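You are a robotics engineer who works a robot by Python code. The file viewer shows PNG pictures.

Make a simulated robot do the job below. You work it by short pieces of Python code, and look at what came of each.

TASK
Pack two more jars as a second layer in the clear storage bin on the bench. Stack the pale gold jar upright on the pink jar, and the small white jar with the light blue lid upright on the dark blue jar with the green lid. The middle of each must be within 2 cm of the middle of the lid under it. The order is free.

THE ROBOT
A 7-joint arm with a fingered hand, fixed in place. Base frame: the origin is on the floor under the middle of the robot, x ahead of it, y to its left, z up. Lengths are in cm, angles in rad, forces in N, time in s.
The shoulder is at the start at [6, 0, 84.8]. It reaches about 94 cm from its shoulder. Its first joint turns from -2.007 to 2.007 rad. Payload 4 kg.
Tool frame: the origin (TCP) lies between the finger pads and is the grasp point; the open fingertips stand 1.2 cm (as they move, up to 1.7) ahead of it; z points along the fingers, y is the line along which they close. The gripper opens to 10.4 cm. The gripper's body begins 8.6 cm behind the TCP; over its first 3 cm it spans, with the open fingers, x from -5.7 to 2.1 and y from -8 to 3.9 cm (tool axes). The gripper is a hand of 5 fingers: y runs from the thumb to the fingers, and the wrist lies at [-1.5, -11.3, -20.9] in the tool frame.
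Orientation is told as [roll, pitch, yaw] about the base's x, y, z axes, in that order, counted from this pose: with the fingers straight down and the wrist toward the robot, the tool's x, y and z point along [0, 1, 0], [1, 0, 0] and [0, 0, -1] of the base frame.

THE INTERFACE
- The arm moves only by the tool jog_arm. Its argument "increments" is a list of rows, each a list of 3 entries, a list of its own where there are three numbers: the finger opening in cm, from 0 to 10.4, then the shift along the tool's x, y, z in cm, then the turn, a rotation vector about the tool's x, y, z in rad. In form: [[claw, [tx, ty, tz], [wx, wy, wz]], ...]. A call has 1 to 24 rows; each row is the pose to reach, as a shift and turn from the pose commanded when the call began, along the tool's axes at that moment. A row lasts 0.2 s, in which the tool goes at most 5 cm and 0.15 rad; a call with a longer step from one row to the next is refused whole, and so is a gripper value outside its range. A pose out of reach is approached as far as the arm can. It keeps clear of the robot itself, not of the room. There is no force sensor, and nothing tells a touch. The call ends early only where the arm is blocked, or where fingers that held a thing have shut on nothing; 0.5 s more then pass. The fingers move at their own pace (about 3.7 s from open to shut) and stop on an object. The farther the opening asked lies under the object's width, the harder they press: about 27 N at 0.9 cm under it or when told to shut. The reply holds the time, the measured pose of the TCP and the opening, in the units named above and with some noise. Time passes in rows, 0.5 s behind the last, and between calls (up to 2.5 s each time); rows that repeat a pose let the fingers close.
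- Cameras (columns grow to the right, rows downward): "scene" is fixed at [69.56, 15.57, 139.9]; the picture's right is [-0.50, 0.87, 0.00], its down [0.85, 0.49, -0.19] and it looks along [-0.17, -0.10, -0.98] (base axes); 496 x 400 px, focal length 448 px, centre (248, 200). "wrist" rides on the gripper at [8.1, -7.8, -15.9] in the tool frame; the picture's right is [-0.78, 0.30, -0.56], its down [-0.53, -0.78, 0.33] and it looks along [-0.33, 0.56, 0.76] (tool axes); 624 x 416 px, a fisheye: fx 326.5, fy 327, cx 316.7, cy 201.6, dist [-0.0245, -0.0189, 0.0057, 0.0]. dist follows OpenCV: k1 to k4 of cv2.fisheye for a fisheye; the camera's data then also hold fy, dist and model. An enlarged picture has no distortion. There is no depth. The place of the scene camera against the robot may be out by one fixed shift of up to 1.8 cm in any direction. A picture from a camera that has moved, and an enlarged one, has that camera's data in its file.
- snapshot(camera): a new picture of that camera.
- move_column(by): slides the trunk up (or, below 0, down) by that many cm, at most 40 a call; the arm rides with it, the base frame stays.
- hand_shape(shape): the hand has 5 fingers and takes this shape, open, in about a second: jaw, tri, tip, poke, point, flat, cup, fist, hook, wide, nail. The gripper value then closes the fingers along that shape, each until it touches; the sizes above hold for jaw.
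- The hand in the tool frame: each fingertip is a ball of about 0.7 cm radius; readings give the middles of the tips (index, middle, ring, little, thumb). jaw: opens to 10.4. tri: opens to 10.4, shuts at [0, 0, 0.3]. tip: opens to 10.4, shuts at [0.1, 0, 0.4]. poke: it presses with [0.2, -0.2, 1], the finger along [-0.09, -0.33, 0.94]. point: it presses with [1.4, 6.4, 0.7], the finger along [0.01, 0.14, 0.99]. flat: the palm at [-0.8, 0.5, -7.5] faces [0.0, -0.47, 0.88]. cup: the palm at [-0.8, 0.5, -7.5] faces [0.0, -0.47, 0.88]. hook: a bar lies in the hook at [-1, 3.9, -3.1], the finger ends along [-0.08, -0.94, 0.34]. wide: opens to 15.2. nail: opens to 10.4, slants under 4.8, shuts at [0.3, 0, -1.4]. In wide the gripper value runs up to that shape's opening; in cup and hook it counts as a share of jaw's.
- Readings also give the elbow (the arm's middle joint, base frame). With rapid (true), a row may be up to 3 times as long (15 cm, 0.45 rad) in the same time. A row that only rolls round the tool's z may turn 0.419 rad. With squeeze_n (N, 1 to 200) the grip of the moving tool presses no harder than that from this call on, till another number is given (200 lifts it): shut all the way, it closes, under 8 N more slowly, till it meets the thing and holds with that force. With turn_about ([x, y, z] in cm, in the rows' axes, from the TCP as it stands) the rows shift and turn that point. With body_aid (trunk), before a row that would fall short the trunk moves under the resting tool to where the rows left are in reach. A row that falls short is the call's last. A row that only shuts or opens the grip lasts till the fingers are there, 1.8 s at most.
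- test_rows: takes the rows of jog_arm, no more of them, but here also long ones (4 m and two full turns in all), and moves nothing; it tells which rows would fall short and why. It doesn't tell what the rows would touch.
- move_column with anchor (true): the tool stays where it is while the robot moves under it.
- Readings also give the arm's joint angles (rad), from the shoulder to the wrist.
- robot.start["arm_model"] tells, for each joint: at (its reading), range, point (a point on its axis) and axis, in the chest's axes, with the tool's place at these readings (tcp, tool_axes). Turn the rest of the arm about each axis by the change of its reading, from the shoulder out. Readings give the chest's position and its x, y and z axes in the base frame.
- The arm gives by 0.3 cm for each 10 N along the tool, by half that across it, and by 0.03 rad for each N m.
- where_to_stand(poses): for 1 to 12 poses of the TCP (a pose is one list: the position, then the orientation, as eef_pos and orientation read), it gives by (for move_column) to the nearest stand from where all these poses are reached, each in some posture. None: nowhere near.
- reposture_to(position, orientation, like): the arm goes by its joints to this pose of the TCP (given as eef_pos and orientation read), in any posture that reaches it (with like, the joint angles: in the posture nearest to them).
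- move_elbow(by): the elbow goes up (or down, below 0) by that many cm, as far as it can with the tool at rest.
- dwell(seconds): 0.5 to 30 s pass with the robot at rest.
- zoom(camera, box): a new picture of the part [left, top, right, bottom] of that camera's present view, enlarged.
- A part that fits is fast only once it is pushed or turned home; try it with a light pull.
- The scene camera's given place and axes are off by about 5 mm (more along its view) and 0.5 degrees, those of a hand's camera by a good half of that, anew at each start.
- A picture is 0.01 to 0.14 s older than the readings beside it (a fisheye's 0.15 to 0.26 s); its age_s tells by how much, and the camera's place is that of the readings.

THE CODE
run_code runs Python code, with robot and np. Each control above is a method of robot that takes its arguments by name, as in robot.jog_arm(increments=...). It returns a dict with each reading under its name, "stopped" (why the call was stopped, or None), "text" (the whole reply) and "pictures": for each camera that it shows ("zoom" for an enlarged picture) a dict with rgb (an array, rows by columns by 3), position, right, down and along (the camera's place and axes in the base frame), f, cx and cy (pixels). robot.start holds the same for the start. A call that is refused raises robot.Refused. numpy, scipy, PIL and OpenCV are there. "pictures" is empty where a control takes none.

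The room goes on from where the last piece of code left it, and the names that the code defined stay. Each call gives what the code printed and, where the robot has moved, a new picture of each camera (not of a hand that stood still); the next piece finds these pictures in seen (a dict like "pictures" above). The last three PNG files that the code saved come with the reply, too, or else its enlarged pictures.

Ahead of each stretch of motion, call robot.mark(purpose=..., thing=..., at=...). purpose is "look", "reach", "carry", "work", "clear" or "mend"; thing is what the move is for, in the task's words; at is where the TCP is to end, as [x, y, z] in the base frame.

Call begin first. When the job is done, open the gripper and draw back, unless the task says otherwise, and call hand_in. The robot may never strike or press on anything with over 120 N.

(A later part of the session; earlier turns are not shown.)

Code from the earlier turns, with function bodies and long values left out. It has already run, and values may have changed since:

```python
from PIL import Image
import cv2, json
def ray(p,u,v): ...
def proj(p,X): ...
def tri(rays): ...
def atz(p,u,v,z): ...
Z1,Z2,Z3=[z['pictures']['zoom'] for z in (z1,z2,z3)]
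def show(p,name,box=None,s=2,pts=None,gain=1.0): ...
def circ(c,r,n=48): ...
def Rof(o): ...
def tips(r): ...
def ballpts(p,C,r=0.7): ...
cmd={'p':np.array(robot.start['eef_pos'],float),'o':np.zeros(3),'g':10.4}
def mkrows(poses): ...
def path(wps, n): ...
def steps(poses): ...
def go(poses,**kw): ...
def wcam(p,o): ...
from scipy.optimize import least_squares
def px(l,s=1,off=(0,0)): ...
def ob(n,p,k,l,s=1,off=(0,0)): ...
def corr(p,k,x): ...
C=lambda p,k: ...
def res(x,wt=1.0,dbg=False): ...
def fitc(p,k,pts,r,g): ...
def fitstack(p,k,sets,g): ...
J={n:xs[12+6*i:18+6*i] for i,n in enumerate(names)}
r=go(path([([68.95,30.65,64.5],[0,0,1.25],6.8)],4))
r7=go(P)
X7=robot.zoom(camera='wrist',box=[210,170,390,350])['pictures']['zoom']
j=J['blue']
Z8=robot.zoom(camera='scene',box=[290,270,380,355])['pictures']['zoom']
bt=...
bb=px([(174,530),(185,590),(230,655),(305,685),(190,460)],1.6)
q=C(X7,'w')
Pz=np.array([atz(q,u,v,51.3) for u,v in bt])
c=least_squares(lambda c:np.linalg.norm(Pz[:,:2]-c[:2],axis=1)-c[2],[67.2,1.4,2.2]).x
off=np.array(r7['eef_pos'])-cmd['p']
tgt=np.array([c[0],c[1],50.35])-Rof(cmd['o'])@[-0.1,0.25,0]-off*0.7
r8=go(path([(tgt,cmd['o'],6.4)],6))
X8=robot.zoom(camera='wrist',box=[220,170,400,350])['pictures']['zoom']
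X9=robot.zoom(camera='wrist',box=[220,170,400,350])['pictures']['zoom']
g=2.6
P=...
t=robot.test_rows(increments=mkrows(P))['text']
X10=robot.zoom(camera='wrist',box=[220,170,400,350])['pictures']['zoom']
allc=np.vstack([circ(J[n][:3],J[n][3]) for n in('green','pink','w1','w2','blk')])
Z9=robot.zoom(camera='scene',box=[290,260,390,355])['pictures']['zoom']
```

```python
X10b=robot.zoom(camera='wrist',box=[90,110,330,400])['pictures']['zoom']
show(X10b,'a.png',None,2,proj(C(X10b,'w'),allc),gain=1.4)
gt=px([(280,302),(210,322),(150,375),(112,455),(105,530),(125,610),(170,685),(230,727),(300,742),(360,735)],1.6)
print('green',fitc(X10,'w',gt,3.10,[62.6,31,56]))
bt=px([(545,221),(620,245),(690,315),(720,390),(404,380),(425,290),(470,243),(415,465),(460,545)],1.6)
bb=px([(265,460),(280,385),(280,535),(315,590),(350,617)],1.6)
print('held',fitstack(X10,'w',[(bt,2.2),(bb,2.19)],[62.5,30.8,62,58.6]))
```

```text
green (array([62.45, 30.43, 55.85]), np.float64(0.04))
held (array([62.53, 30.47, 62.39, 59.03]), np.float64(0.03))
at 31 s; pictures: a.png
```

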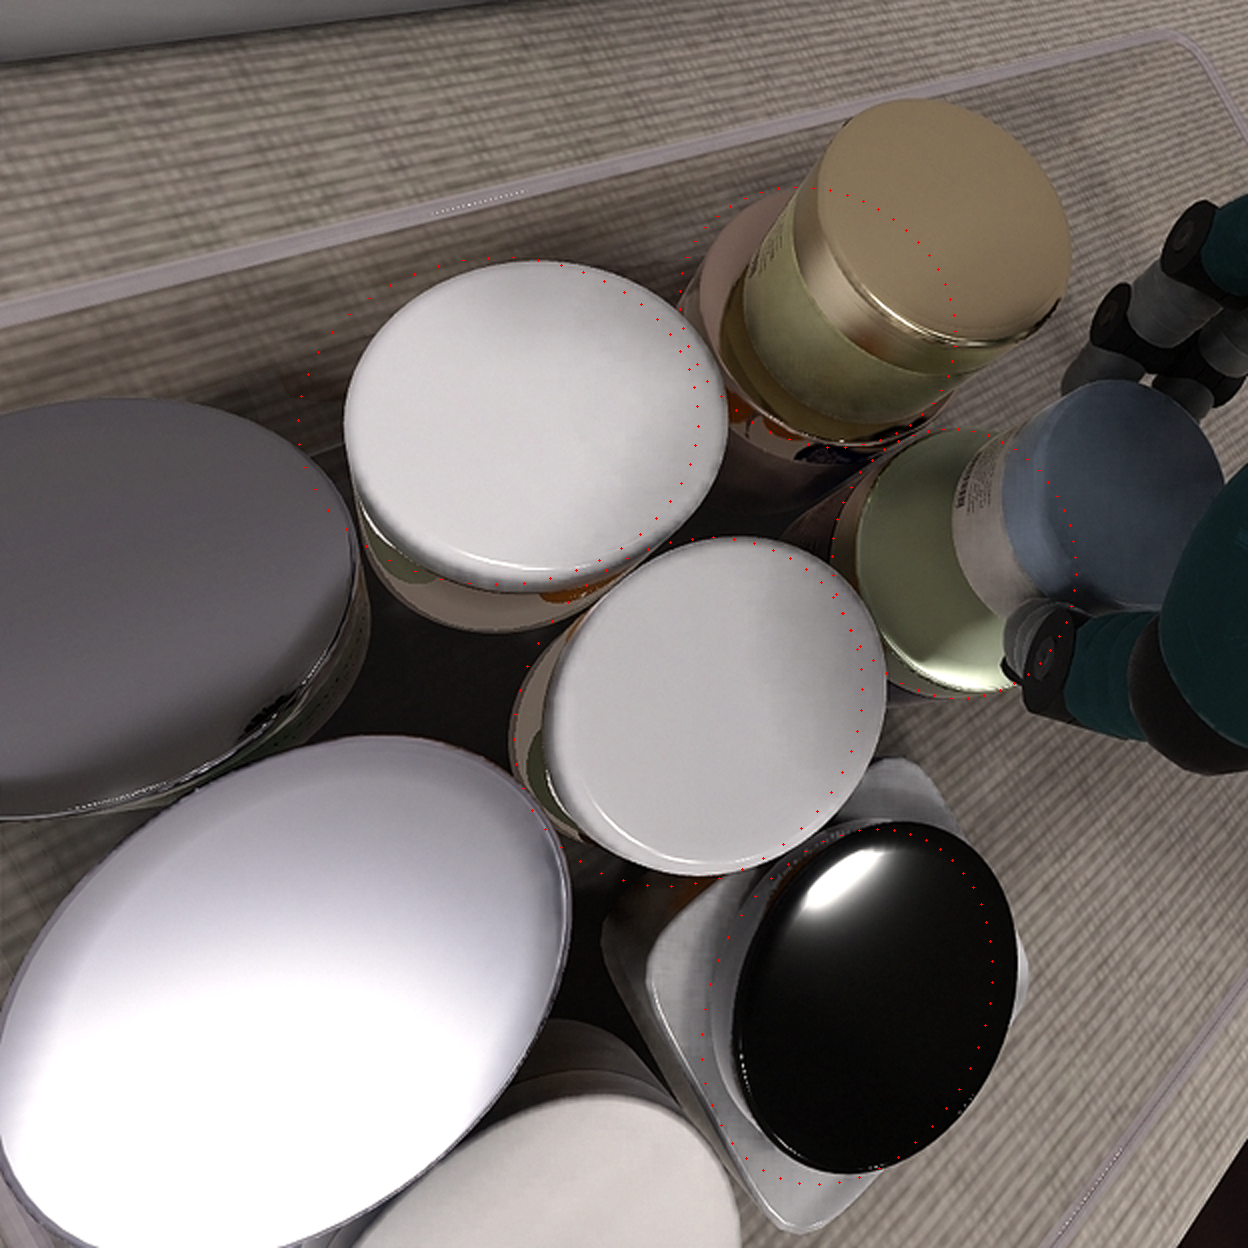

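```python
robot.mark(purpose='carry',thing='small white jar with the light blue lid',at=[62.45,30.75,58.5])
r11=go(path([([62.45,30.75,58.5],[0,0,-1.0],g)],6))
X11=robot.zoom(camera='wrist',box=[220,170,400,350])['pictures']['zoom']
show(X11,'a.png',None,1.6,gain=1.5)
X11b=robot.zoom(camera='wrist',box=[235,215,315,305])['pictures']['zoom']
show(X11b,'b.png',None,1.6,gain=1.7)
```

```text
stopped: None
t: 32.5
eef_pos: [62.36, 30.85, 58.57]
orientation: [-0.003, 0.0, -0.998]
opening: 3.6
shape: tri
fingertips: [[0.95, 2.49, 0.42], [-0.91, 2.48, 0.43], [-2.52, -0.41, -6.48], [-3.78, -0.6, -7.13], [0.13, -2.79, 0.3]]
joint angles: [-1.038, 1.374, -0.93, 0.906, 0.297, 1.133, 1.576]
elbow: [23.09, 29.75, 91.56]
joints allow a turn about the tool's z of: [0.524, -3.316]
trunk travel left (down, up): [-42.8, 56.2]
chest position: [0.26, 0.25, 84.85]
chest axes: [[1.0, 0.0, -0.0014], [0.0, 1.0, -0.0022], [0.0014, 0.0022, 1.0]]
at 33 s; pictures: scene, wrist, a.png, b.png
```

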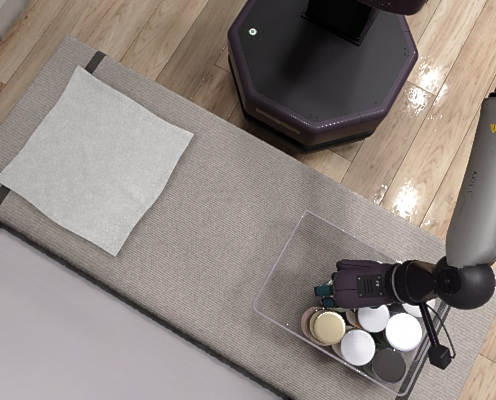

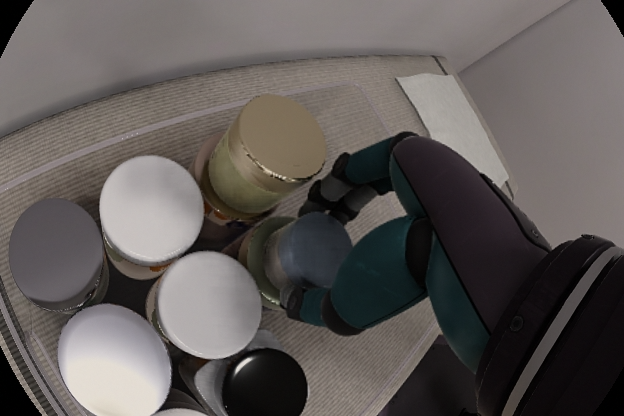

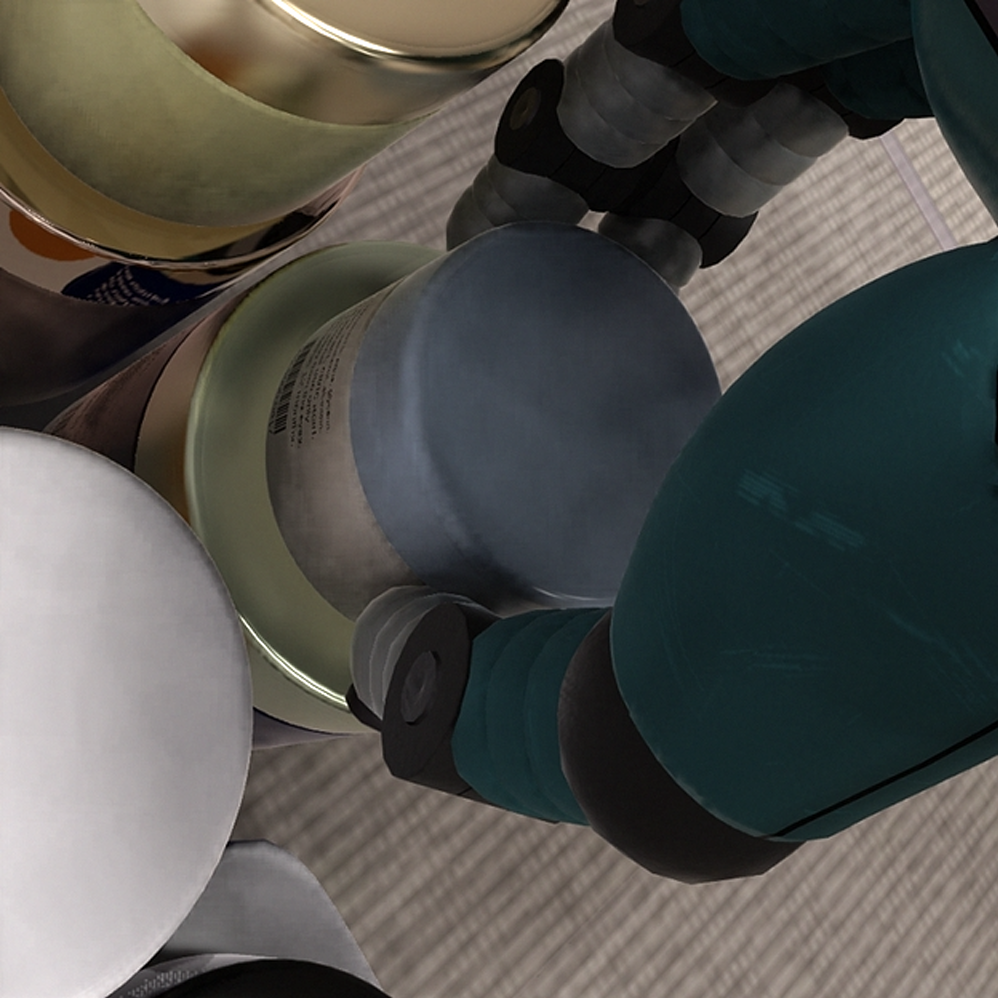

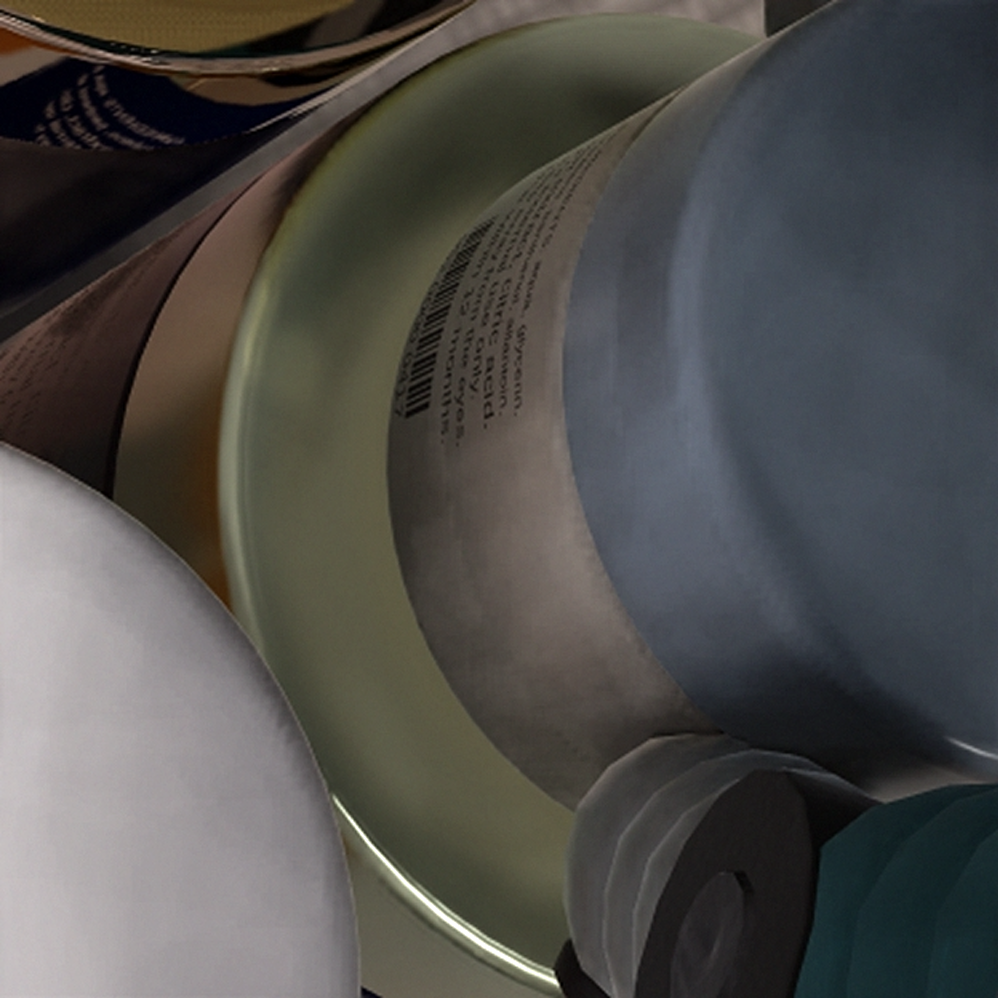

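```python
def shift(a,b,box):
    x0,y0,x1,y1=[int(v/1.6) for v in box]
    A=cv2.cvtColor(a['rgb'],cv2.COLOR_RGB2GRAY).astype(np.float32);B=cv2.cvtColor(b['rgb'],cv2.COLOR_RGB2GRAY).astype(np.float32)
    hp=lambda I:(I-cv2.GaussianBlur(I,(0,0),3))/(cv2.GaussianBlur(I,(0,0),3)+8)
    A=cv2.resize(hp(A)[y0:y1,x0:x1],None,fx=5,fy=5,interpolation=cv2.INTER_CUBIC);B=cv2.resize(hp(B)[y0-10:y1+10,x0-10:x1+10],None,fx=5,fy=5,interpolation=cv2.INTER_CUBIC)
    m=cv2.matchTemplate(B,A,cv2.TM_CCOEFF_NORMED);_,v,_,l=cv2.minMaxLoc(m)
    return (np.array(l)-50)/5,round(v,2)
print('label',shift(X10,X11,(278,370,335,450)),'thumb',shift(X10,X11,(395,640,470,740)),'palm',shift(X10,X11,(700,460,880,570)))
print('label pick->hover',shift(X9,X10,(280,370,335,450)))
gt2=px([(375,240),(300,258),(235,312),(196,390),(186,470),(200,545),(245,635),(300,688),(345,708),(430,247)],1.6)
print('green',fitc(X11,'w',gt2,3.10,[62.6,31,56]))
print('held',fitstack(X11,'w',[(bt,2.2),(bb,2.19)],[62.5,30.8,60,56]))
print('held at pick',fitstack(X9,'w',[(bt,2.2),(bb,2.19)],[67,1.4,51,48]))
```

```text
label (array([ 0.8, -0.8]), 0.81) thumb (array([ 0. , -0.2]), 0.94) palm (array([0., 0.]), 0.58)
label pick->hover (array([-2., -1.]), 0.81)
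green (array([62.37, 30.54, 56.12]), np.float64(0.02))
held (array([62.37, 30.58, 59.77, 56.42]), np.float64(0.03))
held at pick (array([67.22,  1.36, 51.36, 48.02]), np.float64(0.03))
at 33 s; pictures: none, as the robot has not moved
```

```python
robot.mark(purpose='clear',thing='small white jar with the light blue lid',at=[52,30,73])
r12=go([(cmd['p'],cmd['o'],5.7)])
X12=robot.zoom(camera='wrist',box=[220,170,400,350])['pictures']['zoom']
show(X12,'a.png',None,1.6,gain=1.5)
print('label',shift(X11,X12,(278,370,335,450)))
P=path([([62.45,30.75,63.5],[0,0,-1.0],5.7),([60,30.6,68.5],[0,0,-0.92],7.0),([52,30,73],[0,0,-0.7],9.0)],13);print(steps(P))
print(robot.test_rows(increments=mkrows(P))['text'])
```

```text
stopped: None
t: 34.0
eef_pos: [62.41, 30.82, 58.54]
orientation: [-0.003, 0.0, -0.998]
opening: 5.73
shape: tri
fingertips: [[0.97, 3.6, 0.42], [-0.81, 3.6, 0.44], [-2.56, -0.7, -5.58], [-3.55, -0.81, -6.36], [-0.01, -3.63, 0.23]]
joint angles: [-1.038, 1.375, -0.93, 0.906, 0.297, 1.133, 1.576]
elbow: [23.09, 29.75, 91.56]
joints allow a turn about the tool's z of: [0.524, -3.316]
trunk travel left (down, up): [-42.8, 56.2]
chest position: [0.28, 0.25, 84.84]
chest axes: [[1.0, 0.0, -0.0016], [0.0, 1.0, -0.0023], [0.0016, 0.0023, 1.0]]
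label (array([ 2.6, -1.8]), 0.91)
(np.float64(2.462282701131811), np.float64(0.04859425523238059))
every row is in reach
fingertips at the last pose, as now bent (base frame): [[55.2, 28.4, 72.6], [54.1, 27.1, 72.6], [49.8, 28.5, 78.6], [49.0, 27.8, 79.3], [49.1, 32.4, 72.7]]
at 34 s; pictures: scene, wrist, a.png
```

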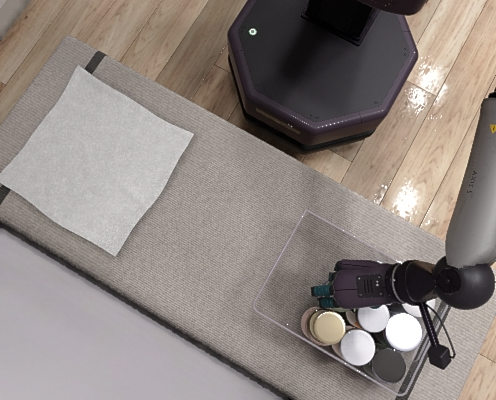

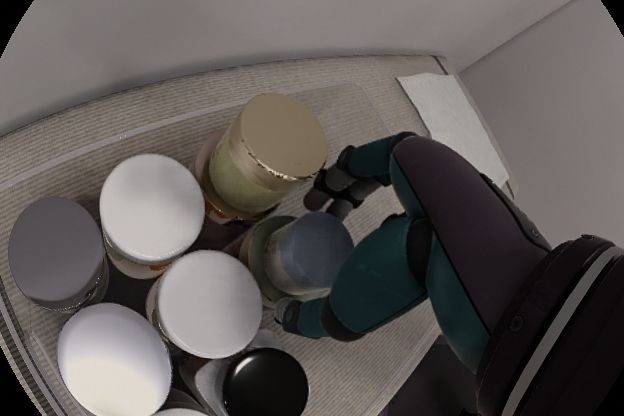

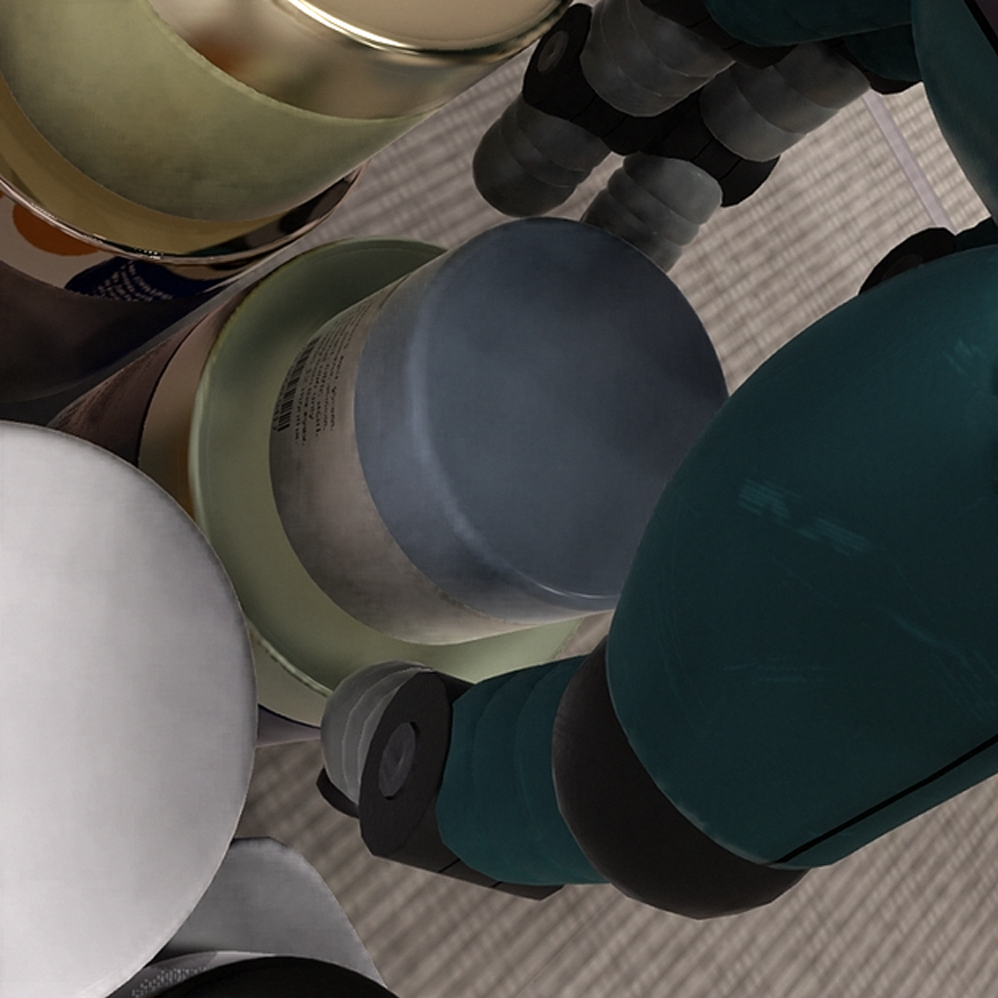

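```python
robot.mark(purpose='clear',thing='small white jar with the light blue lid',at=[52,30,73])
r13=go(P)
Zf=robot.zoom(camera='scene',box=[290,270,380,355])['pictures']['zoom']
show(Zf,'a.png',None,2,proj(C(Zf,'s'),np.vstack([circ(J['green'][:3],J['green'][3]),circ(J['pink'][:3],J['pink'][3]),circ(J['pink'][:3]+[0,0,5.4],2.68),circ(J['green'][:3]+[0,0,3.6],2.2)])))
Zg=robot.zoom(camera='scene',box=[280,240,460,400])['pictures']['zoom']
Image.fromarray(np.hstack([Z1['rgb'],Zg['rgb']])).save('b.png')
u,v=proj(wcam(r13['eef_pos'],r13['orientation']),[65.8,30.8,57])[0]
Xf=robot.zoom(camera='wrist',box=[int(u-70),int(v-70),int(u+70),int(v+70)])['pictures']['zoom']
show(Xf,'c.png',None,1.6,gain=1.4)
```

```text
stopped: None
t: 37.0
eef_pos: [52.0, 29.97, 72.87]
orientation: [0.001, 0.001, -0.701]
opening: 9.06
shape: tri
fingertips: [[0.91, 5.21, 0.4], [-0.8, 5.19, 0.47], [-2.49, -0.68, -5.52], [-3.59, -0.86, -6.24], [0.0, -5.3, 0.33]]
joint angles: [-1.408, 0.916, -1.035, 1.471, 0.154, 0.932, 1.292]
elbow: [10.71, 27.65, 106.23]
joints allow a turn about the tool's z of: [1.396, -4.014]
trunk travel left (down, up): [-42.8, 56.2]
chest position: [0.09, 0.21, 84.54]
chest axes: [[1.0, 0.0, -0.0009], [0.0, 1.0, -0.0021], [0.0009, 0.0021, 1.0]]
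at 37 s; pictures: scene, wrist, a.png, b.png, c.png
```

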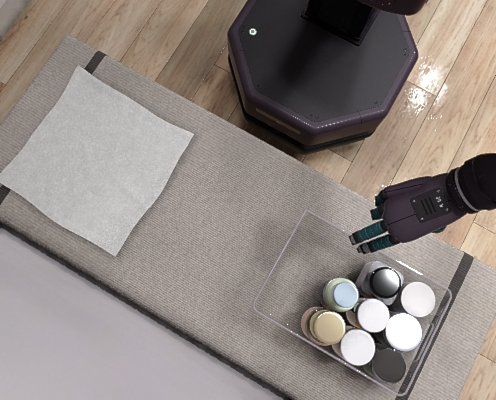

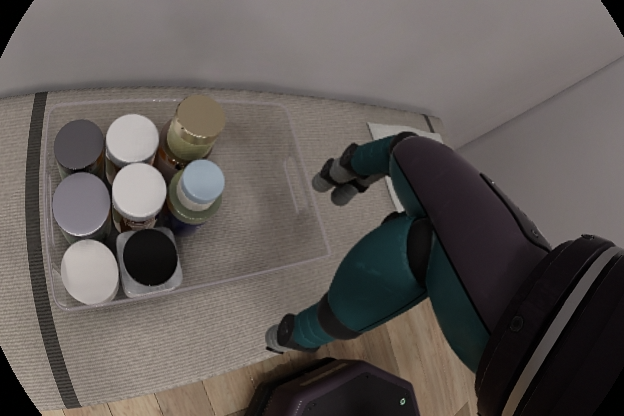

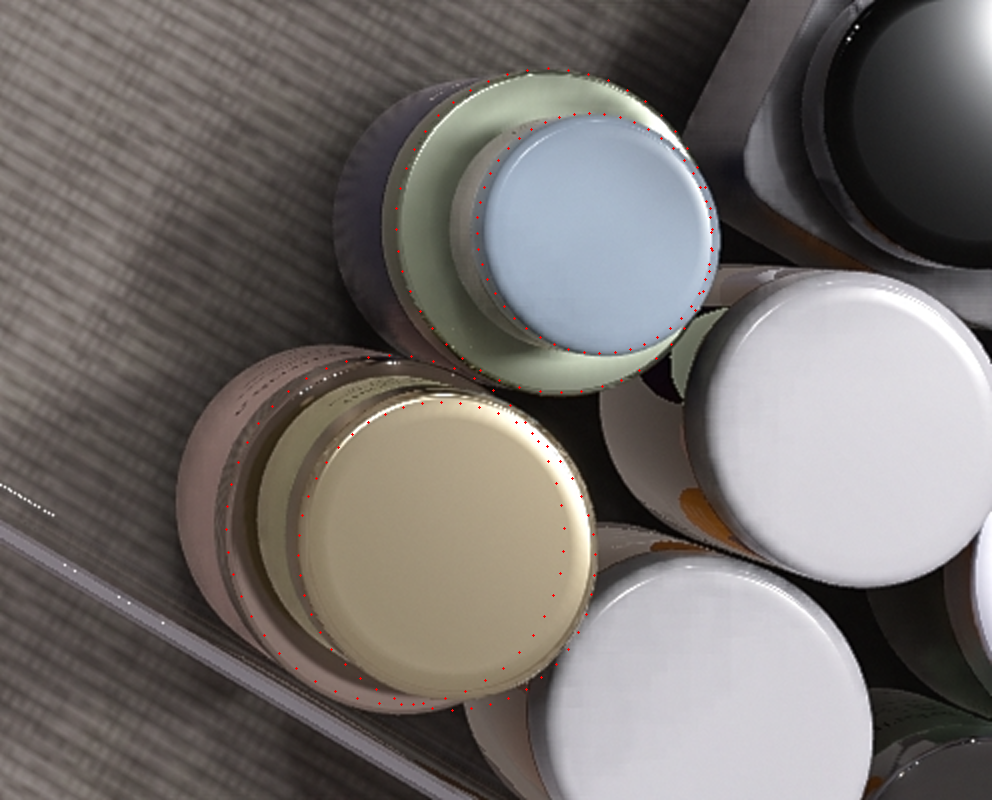

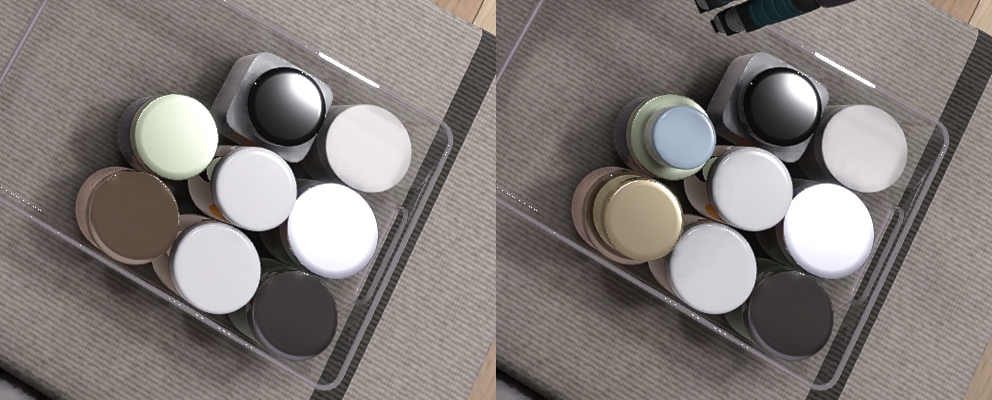

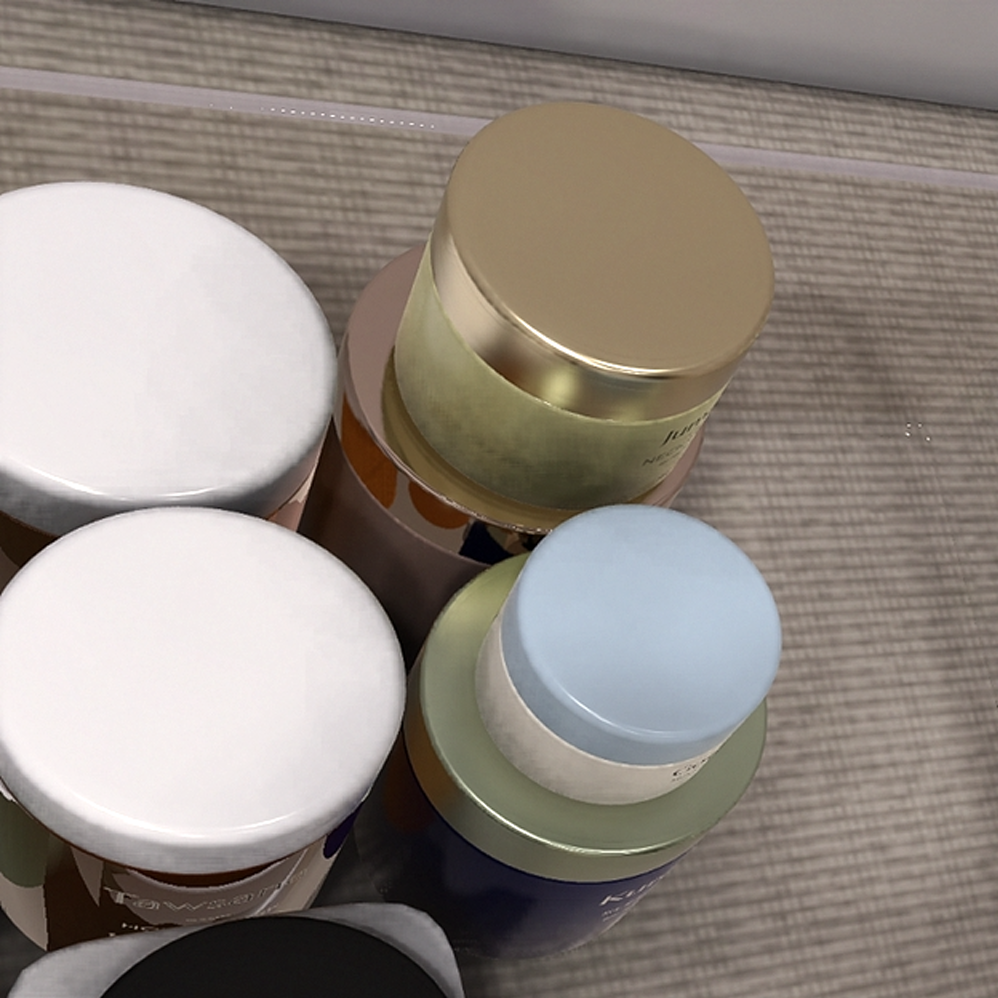

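Request:
hand_in()

```text
Handed in.
```

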